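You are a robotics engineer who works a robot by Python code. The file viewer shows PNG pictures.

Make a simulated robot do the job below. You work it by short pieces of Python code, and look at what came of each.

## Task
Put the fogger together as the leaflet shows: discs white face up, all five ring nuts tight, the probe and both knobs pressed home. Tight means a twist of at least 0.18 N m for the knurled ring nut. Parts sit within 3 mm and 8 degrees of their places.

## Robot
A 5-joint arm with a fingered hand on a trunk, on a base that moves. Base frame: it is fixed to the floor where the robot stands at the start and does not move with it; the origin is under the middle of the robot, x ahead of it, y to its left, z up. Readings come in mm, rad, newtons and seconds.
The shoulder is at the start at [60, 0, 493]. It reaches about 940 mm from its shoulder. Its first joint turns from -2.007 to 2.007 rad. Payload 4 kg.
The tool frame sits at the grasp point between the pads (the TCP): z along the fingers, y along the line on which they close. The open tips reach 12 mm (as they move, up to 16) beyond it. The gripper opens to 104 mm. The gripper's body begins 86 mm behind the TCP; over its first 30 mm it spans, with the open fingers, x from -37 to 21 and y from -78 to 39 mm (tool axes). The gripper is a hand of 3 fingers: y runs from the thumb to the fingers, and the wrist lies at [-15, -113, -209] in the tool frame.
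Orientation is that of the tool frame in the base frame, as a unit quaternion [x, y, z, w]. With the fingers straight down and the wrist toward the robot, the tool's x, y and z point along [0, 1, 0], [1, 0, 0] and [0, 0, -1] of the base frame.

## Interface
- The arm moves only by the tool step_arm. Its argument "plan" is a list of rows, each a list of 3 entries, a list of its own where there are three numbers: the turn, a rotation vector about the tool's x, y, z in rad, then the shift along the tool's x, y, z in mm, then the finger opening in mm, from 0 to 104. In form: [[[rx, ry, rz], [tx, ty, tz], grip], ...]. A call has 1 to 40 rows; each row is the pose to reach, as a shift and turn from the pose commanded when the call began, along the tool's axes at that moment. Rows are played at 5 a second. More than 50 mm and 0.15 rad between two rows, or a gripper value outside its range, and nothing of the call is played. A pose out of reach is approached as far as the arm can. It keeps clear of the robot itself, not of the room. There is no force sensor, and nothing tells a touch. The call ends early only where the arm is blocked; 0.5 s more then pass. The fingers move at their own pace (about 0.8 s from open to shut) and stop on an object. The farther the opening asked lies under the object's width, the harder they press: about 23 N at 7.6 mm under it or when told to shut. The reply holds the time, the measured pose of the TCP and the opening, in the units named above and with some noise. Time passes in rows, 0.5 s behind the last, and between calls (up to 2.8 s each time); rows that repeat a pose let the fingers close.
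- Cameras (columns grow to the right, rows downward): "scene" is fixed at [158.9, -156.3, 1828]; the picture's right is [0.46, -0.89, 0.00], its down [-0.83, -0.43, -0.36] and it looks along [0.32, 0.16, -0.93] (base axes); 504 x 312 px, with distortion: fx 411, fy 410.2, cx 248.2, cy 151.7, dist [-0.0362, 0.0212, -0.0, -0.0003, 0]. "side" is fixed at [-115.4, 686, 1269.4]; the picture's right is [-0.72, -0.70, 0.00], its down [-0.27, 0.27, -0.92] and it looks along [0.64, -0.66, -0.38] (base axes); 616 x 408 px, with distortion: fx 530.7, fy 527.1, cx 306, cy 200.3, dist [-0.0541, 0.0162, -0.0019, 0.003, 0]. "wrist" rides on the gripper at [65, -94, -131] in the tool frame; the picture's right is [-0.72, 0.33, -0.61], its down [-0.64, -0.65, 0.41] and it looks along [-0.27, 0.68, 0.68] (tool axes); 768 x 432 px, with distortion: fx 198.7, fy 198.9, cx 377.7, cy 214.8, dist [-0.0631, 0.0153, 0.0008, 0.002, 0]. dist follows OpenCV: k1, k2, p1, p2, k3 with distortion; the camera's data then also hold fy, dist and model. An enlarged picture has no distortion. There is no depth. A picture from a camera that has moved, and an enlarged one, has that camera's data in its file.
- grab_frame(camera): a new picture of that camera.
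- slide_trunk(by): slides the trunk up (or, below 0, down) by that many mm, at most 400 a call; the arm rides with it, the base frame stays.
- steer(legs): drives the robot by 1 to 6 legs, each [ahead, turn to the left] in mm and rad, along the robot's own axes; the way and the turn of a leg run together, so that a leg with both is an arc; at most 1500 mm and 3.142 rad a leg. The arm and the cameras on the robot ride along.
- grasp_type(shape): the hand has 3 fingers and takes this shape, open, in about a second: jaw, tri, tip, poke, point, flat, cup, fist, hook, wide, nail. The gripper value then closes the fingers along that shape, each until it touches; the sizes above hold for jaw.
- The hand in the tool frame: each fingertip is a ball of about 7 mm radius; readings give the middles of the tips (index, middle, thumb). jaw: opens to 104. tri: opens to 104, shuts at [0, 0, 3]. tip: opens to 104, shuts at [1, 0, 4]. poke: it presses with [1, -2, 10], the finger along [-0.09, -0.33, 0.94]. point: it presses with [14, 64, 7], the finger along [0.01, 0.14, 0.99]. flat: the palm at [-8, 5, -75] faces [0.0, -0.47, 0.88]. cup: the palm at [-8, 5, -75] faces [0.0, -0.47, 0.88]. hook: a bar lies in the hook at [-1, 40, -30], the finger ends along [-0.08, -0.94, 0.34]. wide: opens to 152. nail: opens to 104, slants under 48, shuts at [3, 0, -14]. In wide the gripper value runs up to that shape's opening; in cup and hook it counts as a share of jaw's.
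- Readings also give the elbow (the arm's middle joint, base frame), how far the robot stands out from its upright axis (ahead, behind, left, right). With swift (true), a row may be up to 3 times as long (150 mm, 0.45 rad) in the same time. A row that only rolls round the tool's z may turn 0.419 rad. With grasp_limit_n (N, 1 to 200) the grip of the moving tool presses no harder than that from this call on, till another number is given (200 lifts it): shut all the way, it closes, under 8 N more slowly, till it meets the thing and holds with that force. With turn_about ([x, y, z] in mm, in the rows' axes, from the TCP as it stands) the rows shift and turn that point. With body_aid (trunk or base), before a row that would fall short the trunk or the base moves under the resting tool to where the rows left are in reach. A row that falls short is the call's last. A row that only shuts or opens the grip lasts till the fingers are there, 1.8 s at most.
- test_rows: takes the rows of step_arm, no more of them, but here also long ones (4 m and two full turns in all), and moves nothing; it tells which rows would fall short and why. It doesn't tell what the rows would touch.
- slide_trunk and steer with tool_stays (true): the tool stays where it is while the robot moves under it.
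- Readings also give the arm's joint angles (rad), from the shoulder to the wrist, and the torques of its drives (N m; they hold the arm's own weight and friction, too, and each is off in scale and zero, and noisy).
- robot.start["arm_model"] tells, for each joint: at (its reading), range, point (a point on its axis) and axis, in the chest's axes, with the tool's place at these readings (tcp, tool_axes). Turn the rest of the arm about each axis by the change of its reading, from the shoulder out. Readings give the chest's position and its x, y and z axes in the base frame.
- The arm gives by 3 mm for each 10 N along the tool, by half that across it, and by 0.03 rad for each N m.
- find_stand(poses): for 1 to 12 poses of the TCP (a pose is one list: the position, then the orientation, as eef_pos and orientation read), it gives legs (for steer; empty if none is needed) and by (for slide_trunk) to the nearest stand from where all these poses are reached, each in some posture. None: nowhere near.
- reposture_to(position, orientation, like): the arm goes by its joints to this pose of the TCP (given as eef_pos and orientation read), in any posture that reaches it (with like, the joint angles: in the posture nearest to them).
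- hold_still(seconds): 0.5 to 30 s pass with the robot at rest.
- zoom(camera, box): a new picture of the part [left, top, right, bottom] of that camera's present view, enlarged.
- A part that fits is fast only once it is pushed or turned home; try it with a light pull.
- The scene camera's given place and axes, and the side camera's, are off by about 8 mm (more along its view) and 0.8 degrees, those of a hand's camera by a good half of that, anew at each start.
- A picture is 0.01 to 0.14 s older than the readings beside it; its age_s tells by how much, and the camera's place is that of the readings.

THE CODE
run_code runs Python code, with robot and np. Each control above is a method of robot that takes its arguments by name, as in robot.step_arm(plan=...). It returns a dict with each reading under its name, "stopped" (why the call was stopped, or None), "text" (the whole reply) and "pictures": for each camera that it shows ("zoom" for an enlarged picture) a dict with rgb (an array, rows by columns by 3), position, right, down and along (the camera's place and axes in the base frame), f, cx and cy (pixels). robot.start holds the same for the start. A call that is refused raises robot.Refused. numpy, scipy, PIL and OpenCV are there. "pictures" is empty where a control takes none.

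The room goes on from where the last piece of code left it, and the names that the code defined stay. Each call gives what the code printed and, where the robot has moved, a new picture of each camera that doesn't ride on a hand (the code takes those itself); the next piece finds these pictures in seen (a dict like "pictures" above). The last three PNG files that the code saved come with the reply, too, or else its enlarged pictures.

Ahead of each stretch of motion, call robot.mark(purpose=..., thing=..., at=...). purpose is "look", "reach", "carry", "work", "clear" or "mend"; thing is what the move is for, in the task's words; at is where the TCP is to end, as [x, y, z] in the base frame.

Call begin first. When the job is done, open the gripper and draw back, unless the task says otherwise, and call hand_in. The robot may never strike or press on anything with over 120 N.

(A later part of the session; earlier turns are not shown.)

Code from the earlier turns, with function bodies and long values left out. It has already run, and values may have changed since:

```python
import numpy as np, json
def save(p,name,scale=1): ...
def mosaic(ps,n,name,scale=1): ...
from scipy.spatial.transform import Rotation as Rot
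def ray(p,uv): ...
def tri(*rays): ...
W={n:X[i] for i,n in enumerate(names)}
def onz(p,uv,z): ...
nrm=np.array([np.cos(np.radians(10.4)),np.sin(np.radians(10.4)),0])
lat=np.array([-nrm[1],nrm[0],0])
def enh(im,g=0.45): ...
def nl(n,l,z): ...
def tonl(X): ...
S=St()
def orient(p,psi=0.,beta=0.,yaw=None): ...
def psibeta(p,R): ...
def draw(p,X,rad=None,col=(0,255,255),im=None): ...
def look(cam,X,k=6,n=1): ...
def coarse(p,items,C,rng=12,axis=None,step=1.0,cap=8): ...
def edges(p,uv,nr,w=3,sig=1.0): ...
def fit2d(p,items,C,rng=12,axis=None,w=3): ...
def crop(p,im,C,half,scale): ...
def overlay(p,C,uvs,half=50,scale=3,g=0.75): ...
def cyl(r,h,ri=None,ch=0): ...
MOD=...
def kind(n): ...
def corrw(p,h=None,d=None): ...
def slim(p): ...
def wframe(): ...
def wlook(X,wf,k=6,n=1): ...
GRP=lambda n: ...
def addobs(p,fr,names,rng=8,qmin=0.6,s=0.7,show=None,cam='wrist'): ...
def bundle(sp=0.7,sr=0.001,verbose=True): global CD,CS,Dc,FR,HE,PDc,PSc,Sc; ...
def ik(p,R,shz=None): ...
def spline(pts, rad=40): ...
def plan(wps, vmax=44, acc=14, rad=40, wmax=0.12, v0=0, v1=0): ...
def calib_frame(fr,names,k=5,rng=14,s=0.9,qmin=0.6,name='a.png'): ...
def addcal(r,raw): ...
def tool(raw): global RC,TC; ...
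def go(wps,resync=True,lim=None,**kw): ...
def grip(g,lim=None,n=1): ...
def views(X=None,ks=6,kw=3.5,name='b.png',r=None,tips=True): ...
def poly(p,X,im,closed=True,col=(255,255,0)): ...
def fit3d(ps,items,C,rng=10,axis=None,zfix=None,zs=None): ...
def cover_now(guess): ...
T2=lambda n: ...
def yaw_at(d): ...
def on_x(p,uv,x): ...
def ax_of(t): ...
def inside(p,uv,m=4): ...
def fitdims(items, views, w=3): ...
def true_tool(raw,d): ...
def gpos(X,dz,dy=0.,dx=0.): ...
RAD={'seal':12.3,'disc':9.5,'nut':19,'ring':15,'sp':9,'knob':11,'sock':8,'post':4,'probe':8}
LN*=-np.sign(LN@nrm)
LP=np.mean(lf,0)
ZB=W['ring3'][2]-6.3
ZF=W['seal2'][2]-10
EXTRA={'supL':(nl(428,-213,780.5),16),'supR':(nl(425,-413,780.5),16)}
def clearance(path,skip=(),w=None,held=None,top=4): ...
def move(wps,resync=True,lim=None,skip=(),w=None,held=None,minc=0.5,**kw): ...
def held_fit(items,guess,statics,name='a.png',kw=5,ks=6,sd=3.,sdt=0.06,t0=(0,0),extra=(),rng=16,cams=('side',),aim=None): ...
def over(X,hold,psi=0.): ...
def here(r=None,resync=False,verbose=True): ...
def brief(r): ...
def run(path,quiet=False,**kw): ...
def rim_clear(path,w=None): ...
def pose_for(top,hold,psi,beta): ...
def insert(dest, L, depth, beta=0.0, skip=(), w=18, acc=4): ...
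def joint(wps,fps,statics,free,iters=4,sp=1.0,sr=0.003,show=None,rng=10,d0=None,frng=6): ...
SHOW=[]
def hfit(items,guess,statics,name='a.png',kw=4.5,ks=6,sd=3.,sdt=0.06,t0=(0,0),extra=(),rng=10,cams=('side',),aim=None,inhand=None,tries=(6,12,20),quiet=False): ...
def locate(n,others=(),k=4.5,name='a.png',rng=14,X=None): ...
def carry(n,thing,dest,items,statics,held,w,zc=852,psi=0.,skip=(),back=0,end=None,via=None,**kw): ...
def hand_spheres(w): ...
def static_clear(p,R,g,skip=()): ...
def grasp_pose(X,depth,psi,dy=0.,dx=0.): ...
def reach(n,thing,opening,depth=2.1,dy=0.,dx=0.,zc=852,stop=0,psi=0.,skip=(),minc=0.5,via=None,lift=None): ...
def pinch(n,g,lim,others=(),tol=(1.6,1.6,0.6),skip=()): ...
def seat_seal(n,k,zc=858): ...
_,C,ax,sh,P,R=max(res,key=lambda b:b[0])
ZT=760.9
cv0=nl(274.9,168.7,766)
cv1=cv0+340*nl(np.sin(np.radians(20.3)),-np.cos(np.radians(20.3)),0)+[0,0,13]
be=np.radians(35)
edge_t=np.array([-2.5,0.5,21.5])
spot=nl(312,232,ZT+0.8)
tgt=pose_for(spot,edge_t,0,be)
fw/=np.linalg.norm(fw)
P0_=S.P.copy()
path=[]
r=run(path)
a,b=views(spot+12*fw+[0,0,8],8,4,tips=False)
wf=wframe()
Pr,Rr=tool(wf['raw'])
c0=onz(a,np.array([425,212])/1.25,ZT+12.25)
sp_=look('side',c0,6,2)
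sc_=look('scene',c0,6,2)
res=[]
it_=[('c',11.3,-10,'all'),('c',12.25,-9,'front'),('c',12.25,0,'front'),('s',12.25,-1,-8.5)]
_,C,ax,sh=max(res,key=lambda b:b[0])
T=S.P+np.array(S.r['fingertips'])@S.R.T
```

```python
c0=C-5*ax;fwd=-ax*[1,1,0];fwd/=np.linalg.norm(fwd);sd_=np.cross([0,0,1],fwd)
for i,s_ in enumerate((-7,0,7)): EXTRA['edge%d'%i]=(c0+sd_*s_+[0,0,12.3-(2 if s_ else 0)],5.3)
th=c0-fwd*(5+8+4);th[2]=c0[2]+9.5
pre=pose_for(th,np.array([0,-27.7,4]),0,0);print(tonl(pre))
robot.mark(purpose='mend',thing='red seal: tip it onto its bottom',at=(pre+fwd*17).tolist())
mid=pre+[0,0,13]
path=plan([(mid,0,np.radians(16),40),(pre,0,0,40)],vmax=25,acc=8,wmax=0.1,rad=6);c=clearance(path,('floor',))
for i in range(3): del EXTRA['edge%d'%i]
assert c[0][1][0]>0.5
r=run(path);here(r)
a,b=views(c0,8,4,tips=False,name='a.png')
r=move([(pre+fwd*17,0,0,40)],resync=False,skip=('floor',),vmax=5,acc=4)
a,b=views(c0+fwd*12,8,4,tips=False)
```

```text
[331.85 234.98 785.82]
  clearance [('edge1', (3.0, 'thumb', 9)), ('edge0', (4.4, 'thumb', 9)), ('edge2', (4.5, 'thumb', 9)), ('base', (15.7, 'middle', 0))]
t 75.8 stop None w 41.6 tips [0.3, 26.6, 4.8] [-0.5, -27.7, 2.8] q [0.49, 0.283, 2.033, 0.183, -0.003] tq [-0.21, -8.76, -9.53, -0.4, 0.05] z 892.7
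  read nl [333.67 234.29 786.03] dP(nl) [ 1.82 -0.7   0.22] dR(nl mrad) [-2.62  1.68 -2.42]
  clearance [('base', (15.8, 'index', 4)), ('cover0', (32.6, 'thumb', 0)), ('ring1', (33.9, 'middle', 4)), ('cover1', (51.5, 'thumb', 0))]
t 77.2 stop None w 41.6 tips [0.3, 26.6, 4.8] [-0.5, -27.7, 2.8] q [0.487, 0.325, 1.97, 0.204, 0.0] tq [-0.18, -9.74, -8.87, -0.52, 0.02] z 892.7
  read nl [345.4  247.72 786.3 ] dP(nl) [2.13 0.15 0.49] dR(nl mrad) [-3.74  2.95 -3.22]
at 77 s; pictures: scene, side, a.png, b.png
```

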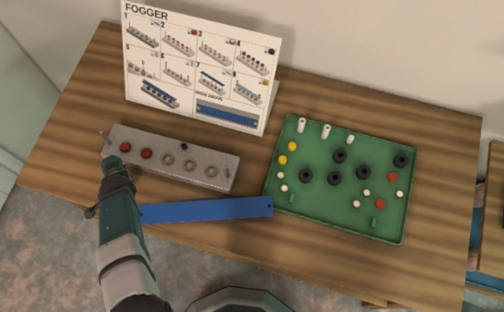

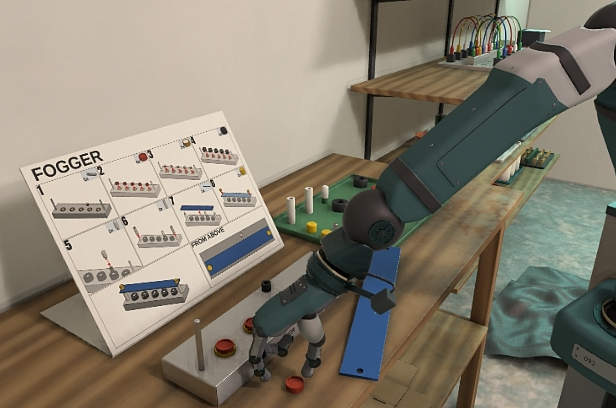

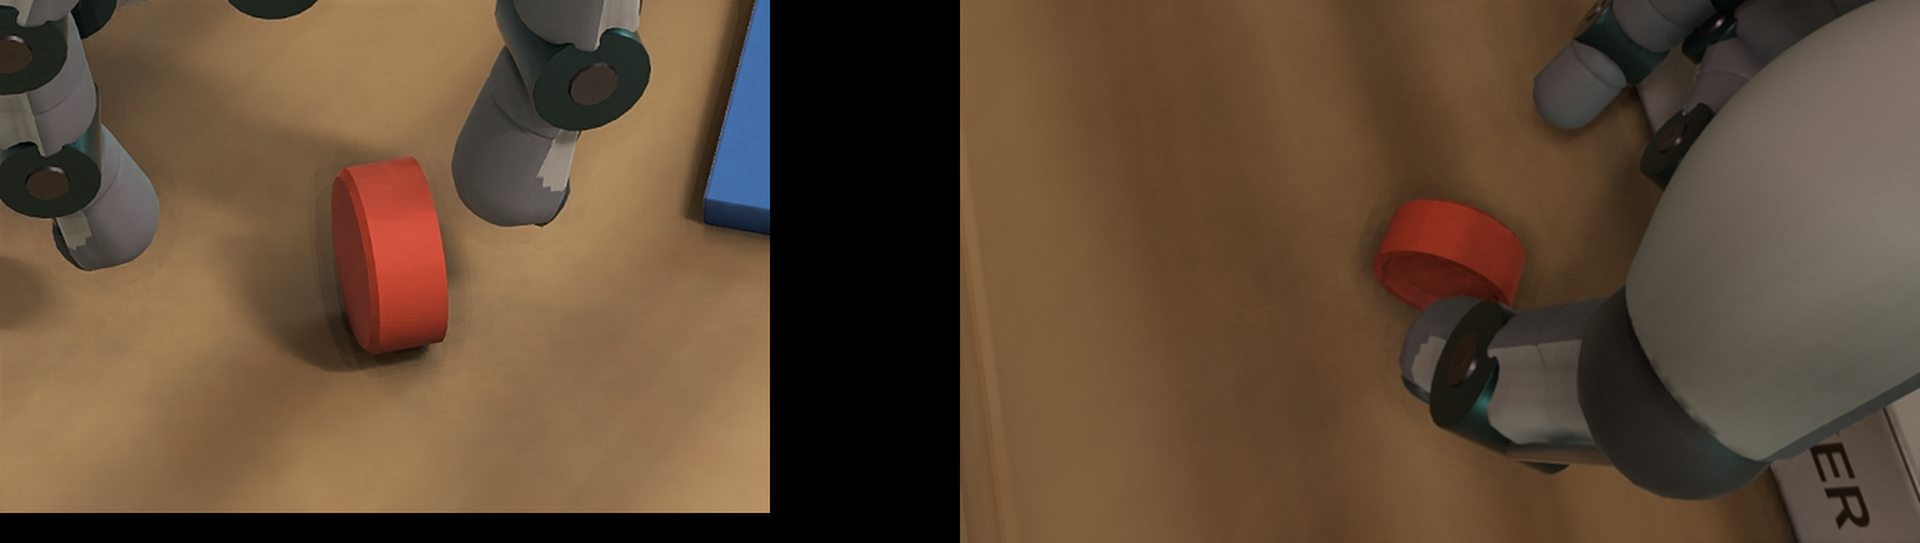

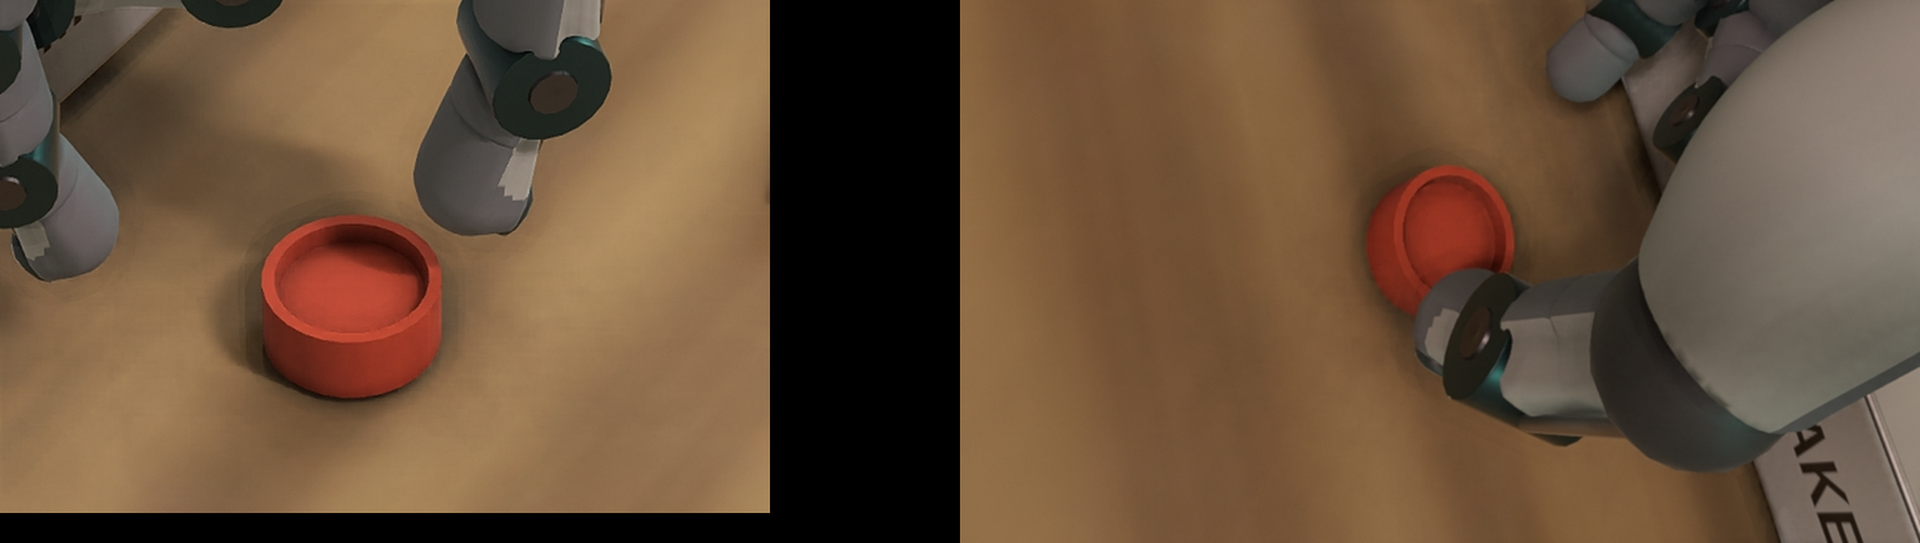

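```python
g=onz(a,np.array([351,277])/1.25,ZT+10)
ps=[look('side',g,6,2),look('scene',g,6,2)]
C,ax=hfit(MOD['seal'],g,[],sd=[3,3,.7],sdt=0.01,name=None);W['seal3']=C.copy()
robot.mark(purpose='mend',thing='red seal: grip it anew with the nails',at=(C+[0,0,-8]).tolist())
r=move([(C+[0,0,48],0,0,40)],resync=False,skip=('floor',),acc=9)
r=robot.grasp_type(shape='nail');brief(r);print(r['fingertips']);S.grip=104;S.r=r
r=run([(S.P.copy(),S.R.copy(),36)]);here(r);print(r['fingertips'])
HP=look('side',S.P+[0,0,25],4.5,2);T=S.P+np.array(r['fingertips'])@S.R.T
save(draw(HP,T,7,im=enh(HP['rgb'],.7)),'c.png',2)
wf=wframe();HW=wlook(S.P+S.R@[0,0,-10],wf,3.5,2);save(draw(HW,T,7,im=enh(HW['rgb'],.6)),'a.png',1.5)
```

```text
part nl [333.6  242.42 770.53] tilt [-0.25 -0.  ] in tool [  2.86 -11.47  15.86] tool-cmd [0.77 0.54 0.52] [0.77, 0.87]
  clearance [('seal3', (4.7, 'thumb', 0)), ('base', (16.1, 'index', 0)), ('ring1', (34.5, 'middle', 0)), ('cover0', (47.2, 'thumb', 0))]
t 78.4 stop None w 41.6 tips [0.3, 26.6, 4.8] [-0.5, -27.7, 2.8] q [0.482, 0.244, 1.976, 0.276, -0.003] tq [-0.02, -8.3, -9.81, -0.45, 0.01] z 892.7
  read nl [335.62 242.38 818.73] dP(nl) [ 2.02 -0.04  0.2 ] dR(nl mrad) [-2.52 -0.03 -0.78]
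t 79.3 stop None w 93.5 tips [0.8, 55.5, 4.0] [0.1, -58.4, 1.6] q [0.482, 0.244, 1.976, 0.278, -0.003] tq [-0.29, -8.71, -9.75, -0.46, 0.02] z 892.7
[[0.8, 55.5, 4.0], [-7.5, -4.2, -47.1], [0.1, -58.4, 1.6]]
t 81.3 stop None w 36.5 tips [1.8, 25.9, -13.8] [2.0, -25.2, -14.5] q [0.482, 0.244, 1.976, 0.278, -0.003] tq [-0.22, -8.63, -9.78, -0.47, 0.01] z 892.7
  read nl [335.64 242.4  818.49] dP(nl) [ 2.04 -0.02 -0.04] dR(nl mrad) [-3.    0.63 -0.89]
[[1.8, 25.9, -13.8], [-8.9, -3.3, -47.6], [2.0, -25.2, -14.5]]
at 81 s; pictures: scene, side, c.png, a.png
```

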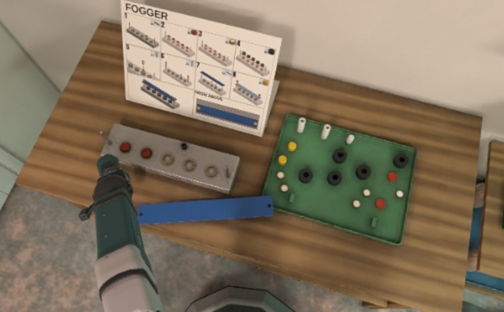

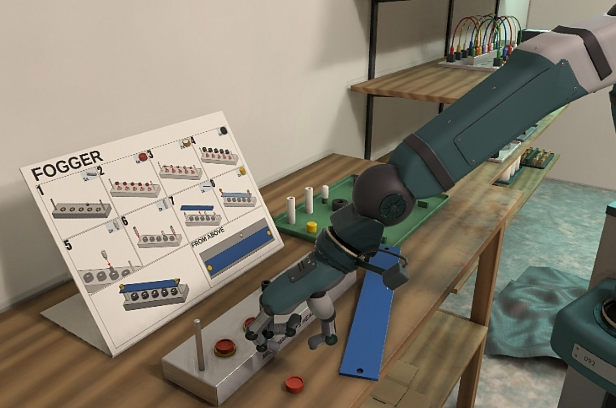

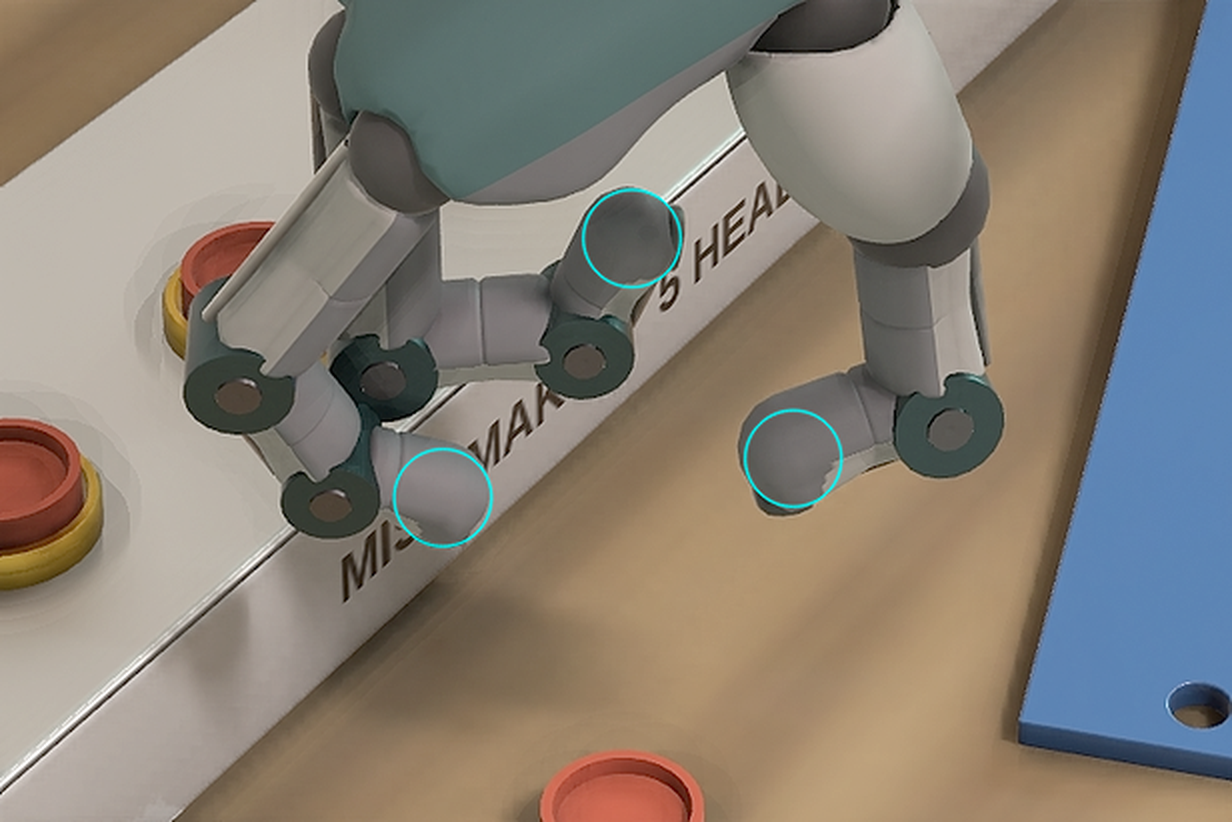

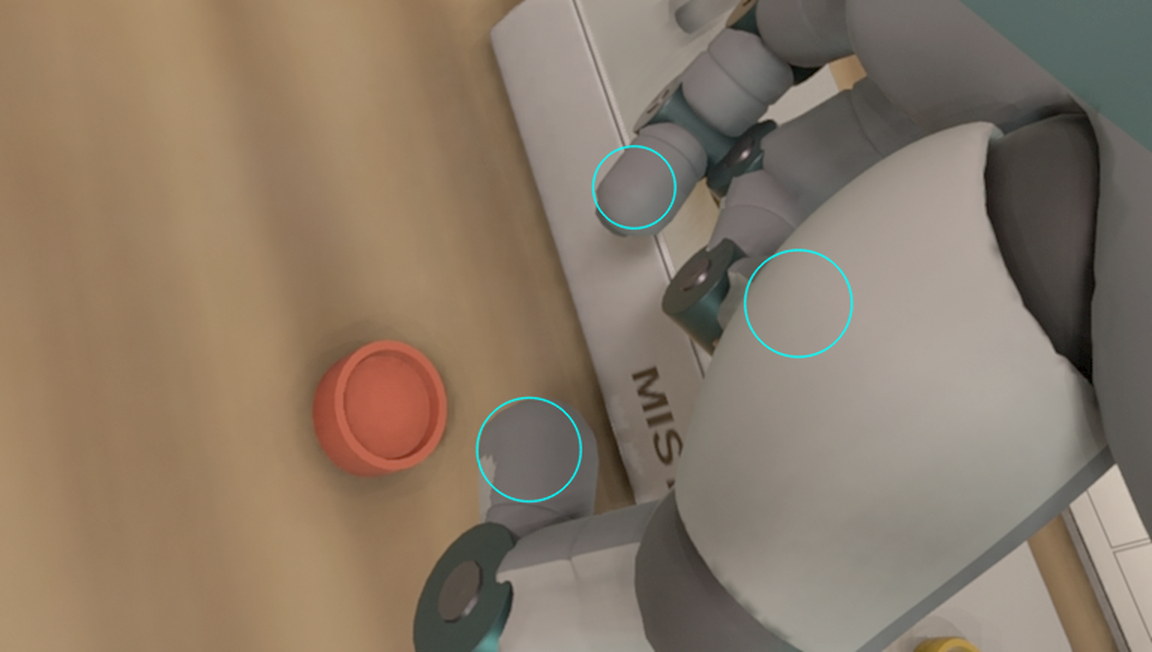

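```python
P,R=locate('seal3',name=None);S.P=P.copy()
wf=wframe();Pr,Rr=tool(wf['raw']);dd_=np.r_[Rot.from_matrix(R@Rr.T).as_rotvec(),P-Pr]
HWc=corrw(HW,None,dd_)
for n,u1,u2 in [('iPIP',(239,396),(742,12)),('iDIP',(329,505),(660,104)),('mDIP',(584,361),(699,279)),('tIP',(952,429),(459,590)),('tipI',(443,494),(640,196)),('tipT',(793,448),(537,456))]:
    X,e=tri(ray(HP,np.array(u1)/2),ray(HWc,np.array(u2)/1.5));print(n,R.T@(X-P),np.round(e,2))
S.Pa,S.Ra=P,R
for n,uv,xs in [('tnail',(785,516),(2,7)),('tnailtip',(760,510),(2,7)),('tinner',(738,440),(2,)),('inail',(460,541),(2,6)),('iinner',(492,495),(2,)),('tMCP',(930,205),(2,))]:
    print(n,[on_x(HP,np.array(uv)/2,x) for x in xs])
a1=look('side',P+R@[2,24,-12],14,3);a2=look('side',P+R@[2,-26,-12],14,3);b1=wlook(P+R@[2,24,-12],wf,12,3);b2=wlook(P+R@[2,-26,-12],wf,10,3)
mosaic([enh(p['rgb'],.6) for p in(a1,a2,b1,b2)],2,'a.png',1.2)
```

```text
seen: tool-cmd [1.51 0.57 0.57] seal3 in tool [ 0.72 -1.43 48.57] [0.95]
iPIP [  7.82  52.54 -37.3 ] [1.01 1.01]
iDIP [  6.82  40.97 -17.83] [0.34 0.34]
mDIP [ -3.25   3.03 -30.68] [0.44 0.44]
tIP [  8.29 -48.87 -20.8 ] [0.21 0.21]
tipI [  1.59  24.36 -13.69] [0.51 0.51]
tipT [  2.32 -26.73 -15.57] [0.17 0.17]
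tnail [array([  2.  , -25.79,  -3.07]), array([  7.  , -24.89,  -7.17])]
tnailtip [array([  2.  , -22.08,  -4.63]), array([  7.  , -21.21,  -8.72])]
tinner [array([  2.  , -18.79, -17.57])]
inail [array([ 2.  , 21.9 , -4.75]), array([ 6.  , 22.27, -8.02])]
iinner [array([  2.  ,  17.11, -12.34])]
tMCP [array([  2.  , -46.43, -55.17])]
at 81 s; pictures: a.png
```

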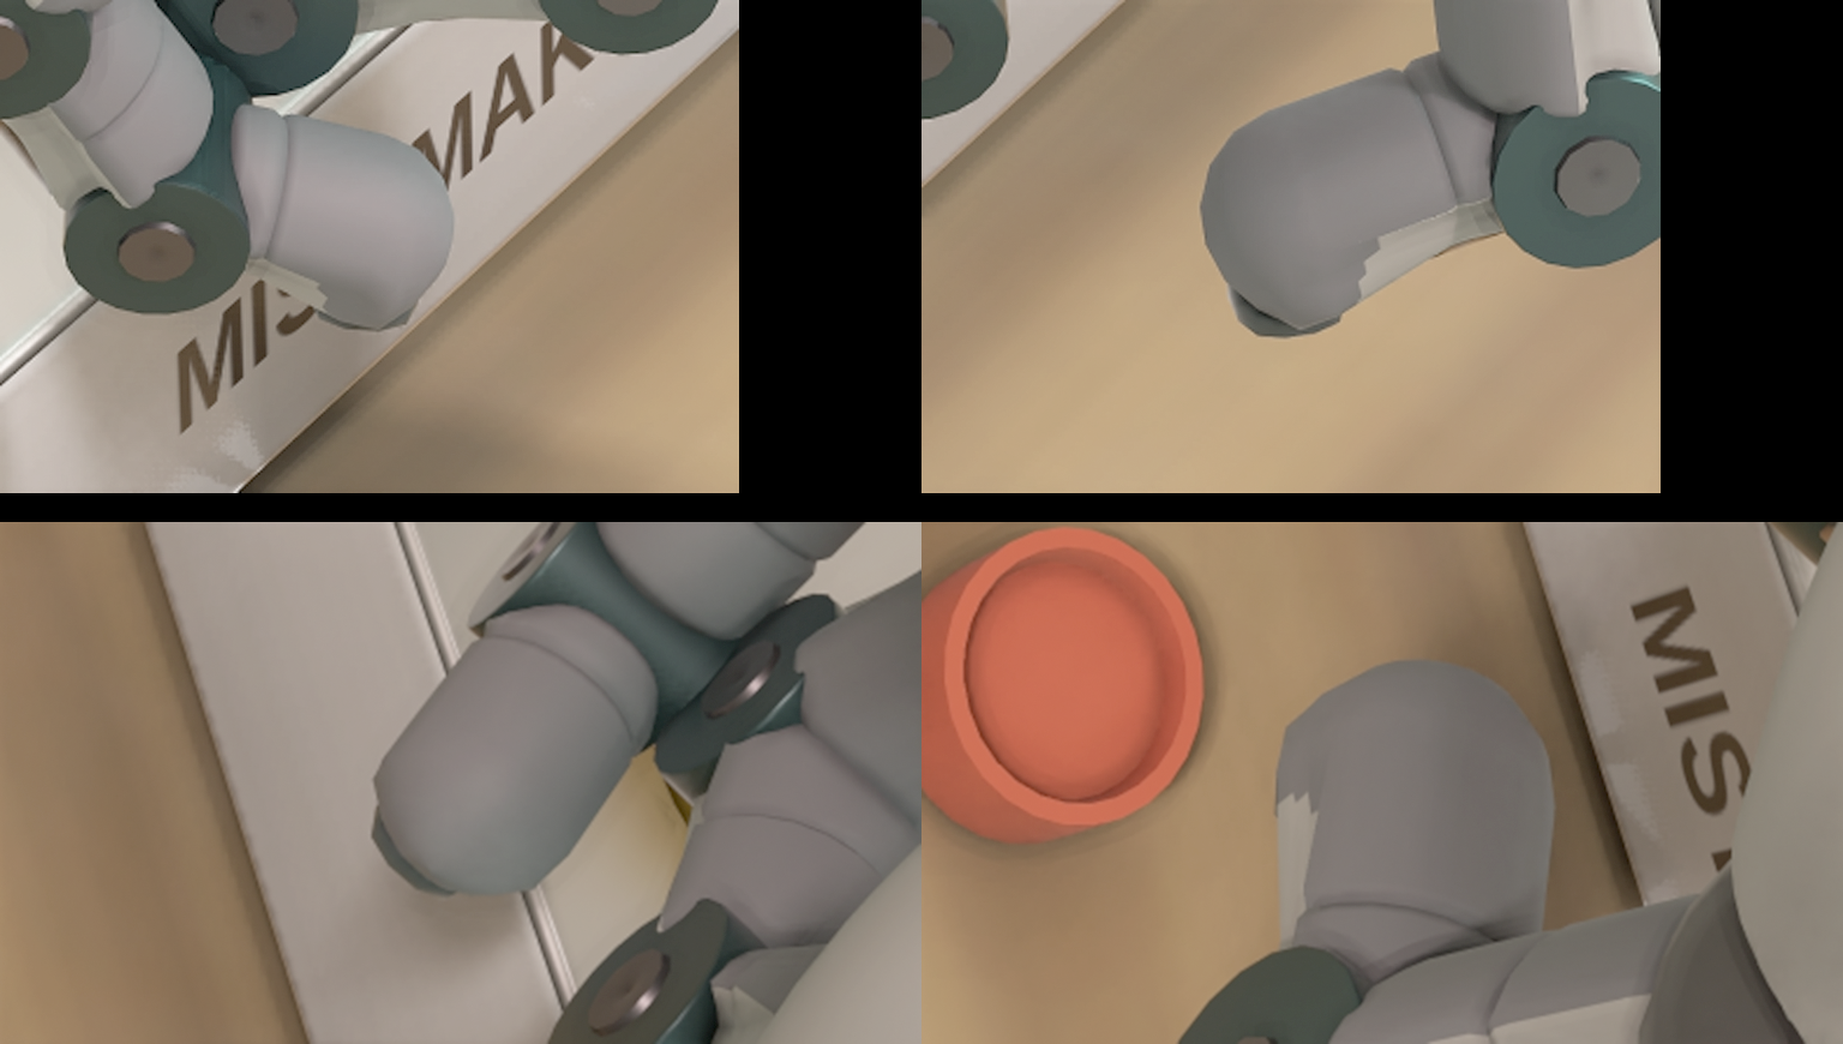

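```python
tip_spheres=hand_spheres
def nail_spheres(w):
    h=(max(w,0)+14)/2;k=h-25.5;yi=41+k*.9;yp=52.5+k*.45;yt=-48.5-k*.9
    ch=[('index',[((2,h,-13.8),7.5),((1,yi,-17.8),6.8),((1.5,yp,-37.3),8),((8,32,-77),12)]),
        ('index',[((-3,yi,-17.8),6.5),((4,yi,-17.8),6.5)]),('index',[((-2,yp,-37.3),7.5),((5,yp,-37.3),7.5)]),
        ('middle',[((-12,28,-75),11),((-12,31.7,-28),9),((-11,4,-30),8.5),((-10,-4,-47),7)]),
        ('thumb',[((2,-h,-14.6),8.3),((1.5,yt,-20.8),8),((1,-46.5-k*.3,-55),11.5),((0,-30,-73),18),((0,-20,-90),15)]),
        ('thumb',[((-2.5,yt,-20.8),7.5),((5,yt,-20.8),7.5)]),
        ('palm',[((7,22,-82),15),((3,-50,-125),22)]),('palm',[((-14,22,-82),14),((-20,-50,-125),22)]),
        ('wrist',[((-15,-71,-153),45),((-15,-113,-209),52)]),('camera',[((68,-100,-138),24),((25,-100,-175),14)])]
    C=[];r=[];L=[]
    for nm,c in ch:
        for (a,ra),(b,rb) in zip(c[:-1],c[1:]):
            for t in np.linspace(0,1,6): C.append(np.array(a)*(1-t)+np.array(b)*t);r.append(ra*(1-t)+rb*t);L.append(nm)
    return np.array(C),np.array(r),L
hand_spheres=nail_spheres;PP=np.array([2,-0.3,-14.2])
_plan0=plan
def plan(wps,**kw):
    path=_plan0(wps,**kw);g0,g1=S.grip,float(wps[-1][3])
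    return [(p,R,round(g0 if abs(g-g0)<abs(g-g1) else g1,1)) for p,R,g in path]
S.tgt,_=grasp_pose(W['seal3'],3.1,0);S.psi=0.
robot.mark(purpose='reach',thing='red seal',at=S.tgt.tolist())
r=move([(S.tgt,0,0,36)],resync=False,skip=('floor','seal3'),acc=7,vmax=25)
P,R=locate('seal3',name=None)
a,b=views(W['seal3'],7,4.5,tips=False,name='c.png')
r=grip(0,5)
C,ax=hfit(MOD['seal'],W['seal3'],[],name=None,sd=2)
S.hold=S.Rv.T@(C-S.Pv)
robot.mark(purpose='carry',thing='red seal into ring 3',at=(W['ring3']+[0,0,-4]).tolist())
r=run([(S.P+[0,0,8*k],S.R.copy(),0) for k in(0.5,1.5)]);here(r)
C,ax=hfit(MOD['seal'],None,[],inhand=S.hold,name=None,sdt=.15);mosaic(sum(SHOW[-2:],[]),2,'a.png')
```

```text
clearance [('base', (10.8, 'index', 4)), ('cover0', (17.6, 'thumb', 5)), ('ring1', (33.4, 'index', 5)), ('cover1', (39.9, 'thumb', 5))]
t 82.8 stop None w 36.5 tips [1.8, 25.9, -13.8] [2.0, -25.2, -14.5] q [0.483, 0.358, 2.037, 0.101, -0.005] tq [0.1, -9.2, -8.15, -0.46, 0.0] z 892.7
  read nl [336.33 240.96 753.59] dP(nl) [ 1.15 -0.2   0.36] dR(nl mrad) [-3.94 -1.28  0.07]
  seen: tool-cmd [-0.18 -0.02  0.27] seal3 in tool [  1.84  -0.19 -17.04] [0.94]
t 84.1 stop None w 20.9 tips [3.3, 16.4, -13.9] [1.9, -19.0, -15.7] q [0.483, 0.358, 2.037, 0.101, -0.005] tq [-0.05, -9.01, -8.91, -0.44, 0.01] z 892.6
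  read nl [336.39 240.86 753.22] dP(nl) [ 1.21 -0.3  -0.01] dR(nl mrad) [-4.13 -0.9  -0.16]
  part nl [332.5  241.53 770.51] tilt [0.86 0.93] in tool [  2.34  -1.46 -17.6 ] tool-cmd [-0.01 -0.43 -0.31] [0.75, 0.73]
t 85.0 stop None w 19.2 tips [3.3, 16.4, -13.9] [1.5, -18.3, -15.1] q [0.483, 0.335, 2.03, 0.133, -0.005] tq [-0.31, -9.3, -9.32, -0.43, 0.02] z 892.7
  read nl [335.62 240.43 765.38] dP(nl) [ 0.44 -0.73  0.15] dR(nl mrad) [-4.01 -1.95  2.1 ]
  part nl [332.75 242.04 781.6 ] tilt [1.49 1.23] in tool [  2.55  -0.72 -17.04] tool-cmd [-0.15 -0.56 -0.66] [0.7, 0.76]
at 85 s; pictures: scene, side, c.png, a.png
```

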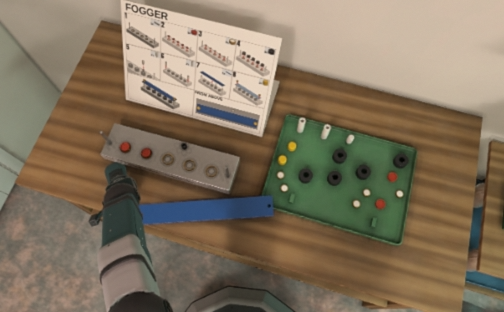

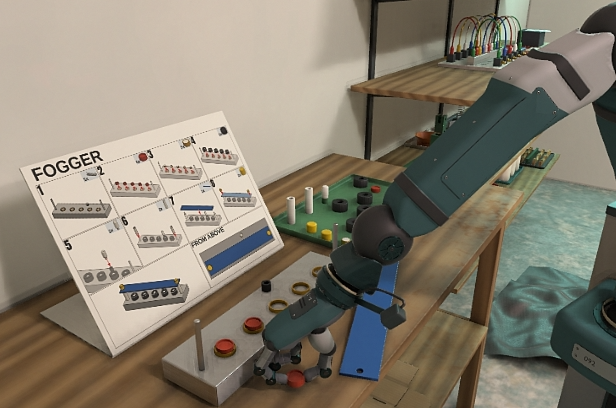

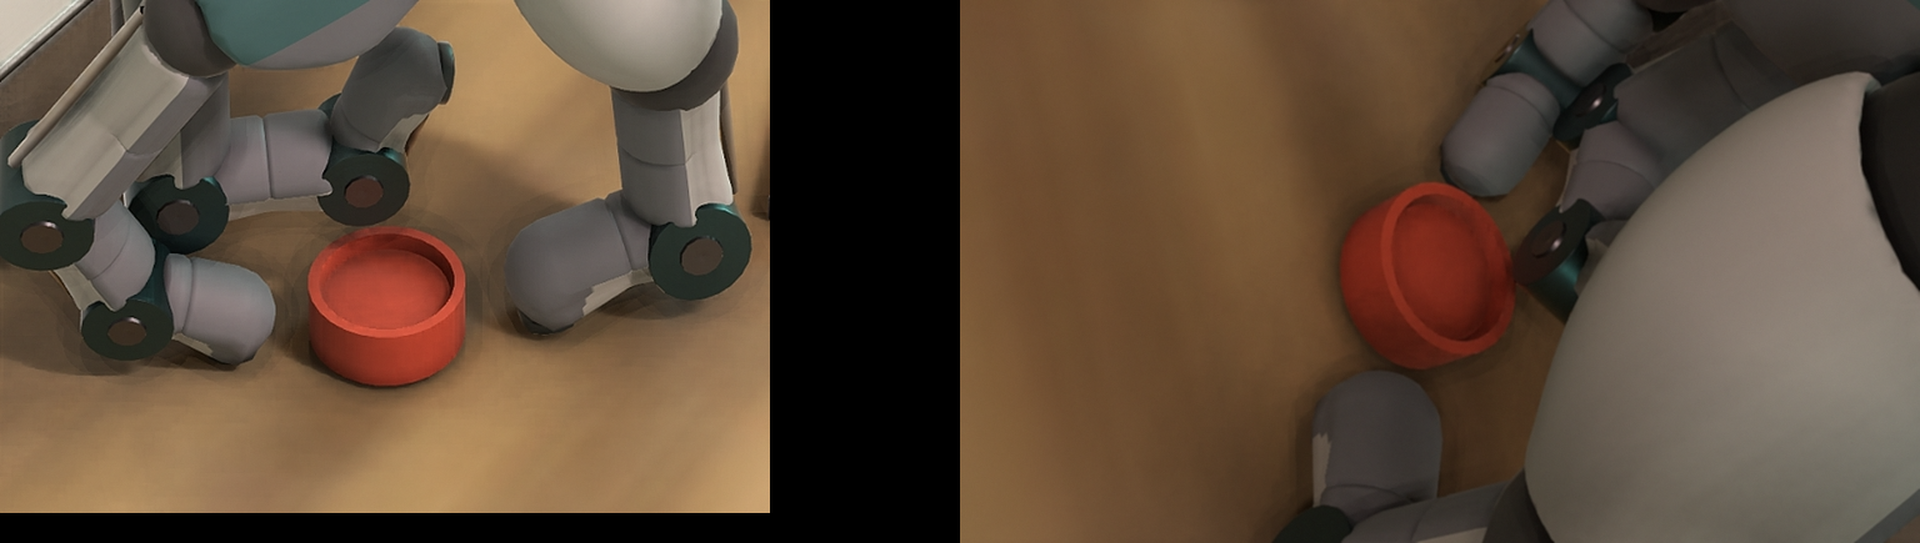

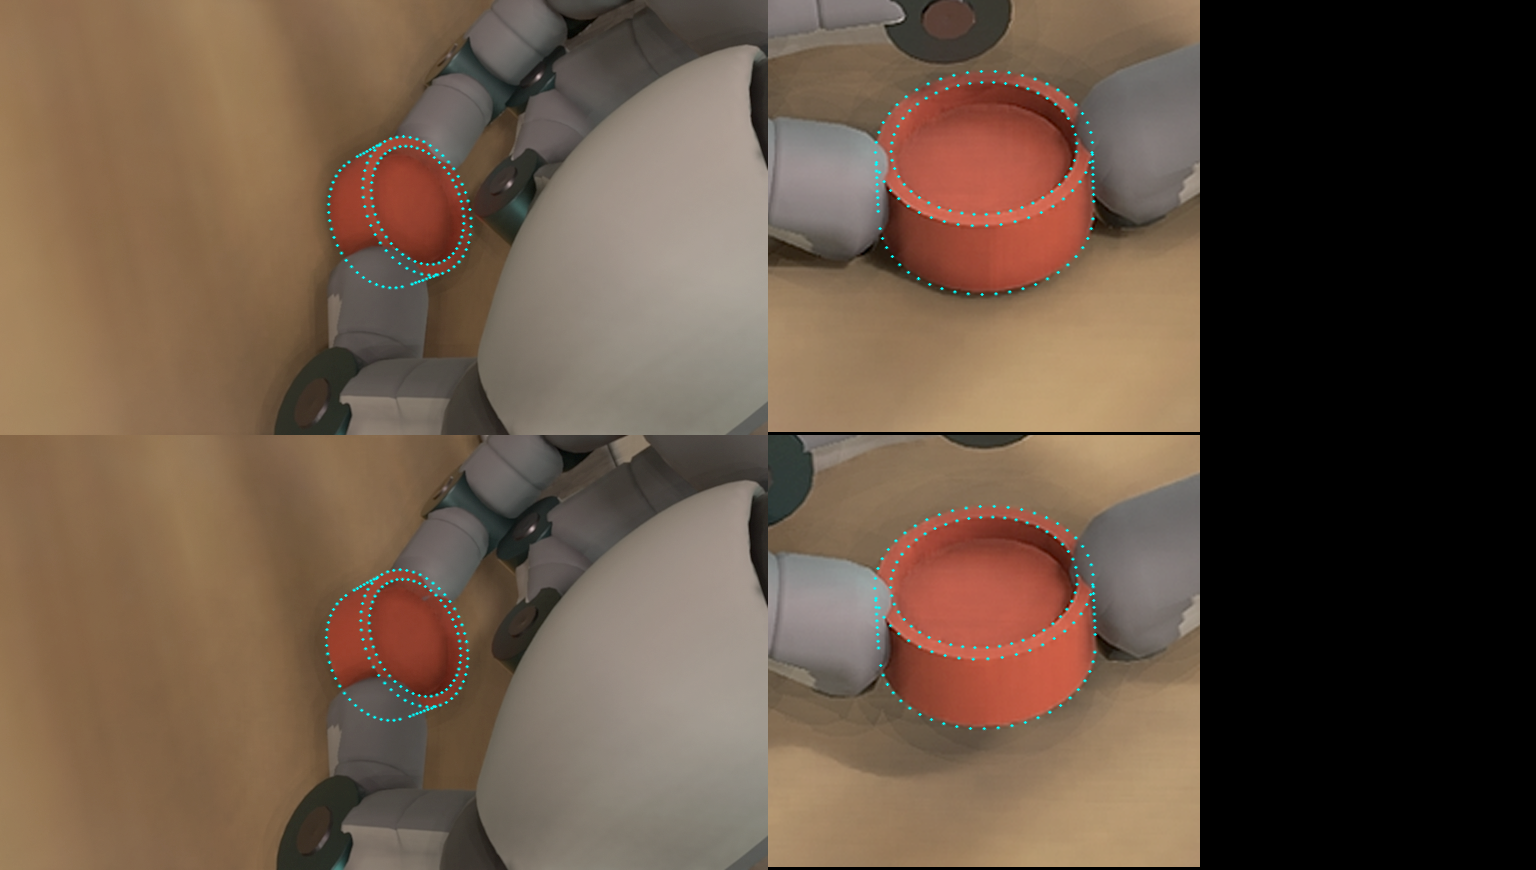

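```python
def carry(n,thing,dest,items,statics,rad_h,w,zc=835,psi=0.,skip=(),back=0,end=None,via=None,vk={},**kw):
    S.hold=S.Rv.T@(S.C-S.Pv);S.P=0.5*(S.P+S.Pv)
    if n in W: del W[n]
    tgt=over(dest,S.hold,psi);robot.mark(purpose='carry',thing=thing,at=(tgt-[0,0,end or 5]).tolist())
    up=S.P-back*S.R[:,1];up[2]=zc;ab=tgt.copy();ab[2]=max(zc,tgt[2]+20)
    ps0=psibeta(S.P,S.R)[0];S.heldgeo=(S.hold,)+tuple(rad_h)
    r=move([(up,ps0,0,S.grip)]+(via or [])+[(ab,psi,0,S.grip),(tgt,psi,0,S.grip)],w=w,held=S.heldgeo,skip=('floor',)+tuple(skip),rad=[35]+[60]*len(via or [])+[25],resync=False,**{'acc':10,**vk})
    S.psi=psi
    return hfit(items,None,statics,inhand=S.hold,**kw)
def clearance(path,skip=(),w=None,held=None,top=4):
    best={};prev=(S.P,S.R,S.grip);poses=[]
    for cur in path:
        rv=Rot.from_matrix(cur[1]@prev[1].T).as_rotvec()
        for t in(0.25,0.5,0.75,1): poses.append((prev[0]*(1-t)+cur[0]*t,Rot.from_rotvec(rv*t).as_matrix()@prev[1],prev[2]*(1-t)+cur[2]*t))
        prev=cur
    obst={n:(W[n],RAD[kind(n)]) for n in W if kind(n) in RAD and n not in skip};obst.update(EXTRA)
    for k,(p,R,g) in enumerate(poses):
        C,r,L=hand_spheres(g if w is None else w);X=p+C@R.T
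        if held:
            top_,rad,ln=held;t=np.linspace(0,2*np.pi,10,endpoint=False)
            ring=np.vstack([np.c_[rad*np.cos(t),rad*np.sin(t),np.full(10,-z)] for z in np.linspace(0,ln,3)])
            X=np.vstack([X,p+R@top_+ring]);r=np.r_[r,[0.5]*30];L=L+['held']*30
        D={}
        for n,(c,rad) in obst.items():
            dr=np.hypot(X[:,0]-c[0],X[:,1]-c[1])-rad;dz=X[:,2]-c[2]
            D[n]=np.where((dr<0)&(dz<0),np.maximum(dr,dz),np.hypot(np.maximum(dr,0),np.maximum(dz,0)))-r
        n_,l_=X@nrm,X@lat
        D['leaflet']=np.sqrt(np.maximum((X-LP)@LN,0)**2+np.maximum(l_-305,0)**2+np.maximum(-80-l_,0)**2)-r
        D['base']=np.sqrt(np.maximum(abs(n_-441.7)-48.5,0)**2+np.maximum(abs(l_-144.5)-184,0)**2+np.maximum(X[:,2]-ZB,0)**2)-r
        D['floor']=X[:,2]-ZF-r
        for n,d in D.items():
            i=d.argmin()
            if n not in skip and(n not in best or d[i]<best[n][0]): best[n]=(round(float(d[i]),1),L[i],k//4)
    out=sorted(best.items(),key=lambda a:a[1][0])[:top];print('  clearance',out);return out
st=[(MOD['ring'],W['ring3'])]
C,ax=carry('seal3','red seal into ring 3',W['ring3']+[0,0,16],MOD['seal'],st,(12.3,10),20,zc=826,skip=('ring3',))
print('off bottom',tonl(C-10*ax-W['ring3']))
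```

```text
clearance [('base', (11.6, 'index', 8)), ('sock', (24.7, 'middle', 8)), ('cover0', (29.2, 'thumb', 0)), ('ring2', (31.2, 'index', 5))]
t 87.3 stop None w 19.1 tips [3.3, 16.4, -13.9] [1.5, -18.3, -15.1] q [0.733, 0.316, 1.93, 0.251, -0.003] tq [-0.25, -9.32, -9.46, -0.49, 0.04] z 892.7
  read nl [432.27 143.   802.13] dP(nl) [ 0.38 -0.33  0.2 ] dR(nl mrad) [-4.47 -0.1   0.51]
  part nl [430.16 145.83 818.8 ] tilt [1.91 0.59] in tool [  2.49  -0.48 -16.81] tool-cmd [-0.13  0.48  0.07] [0.24, 0.64, 0.77]
off bottom [-0.22  0.5   5.84]
at 87 s; pictures: scene, side, a.png
```

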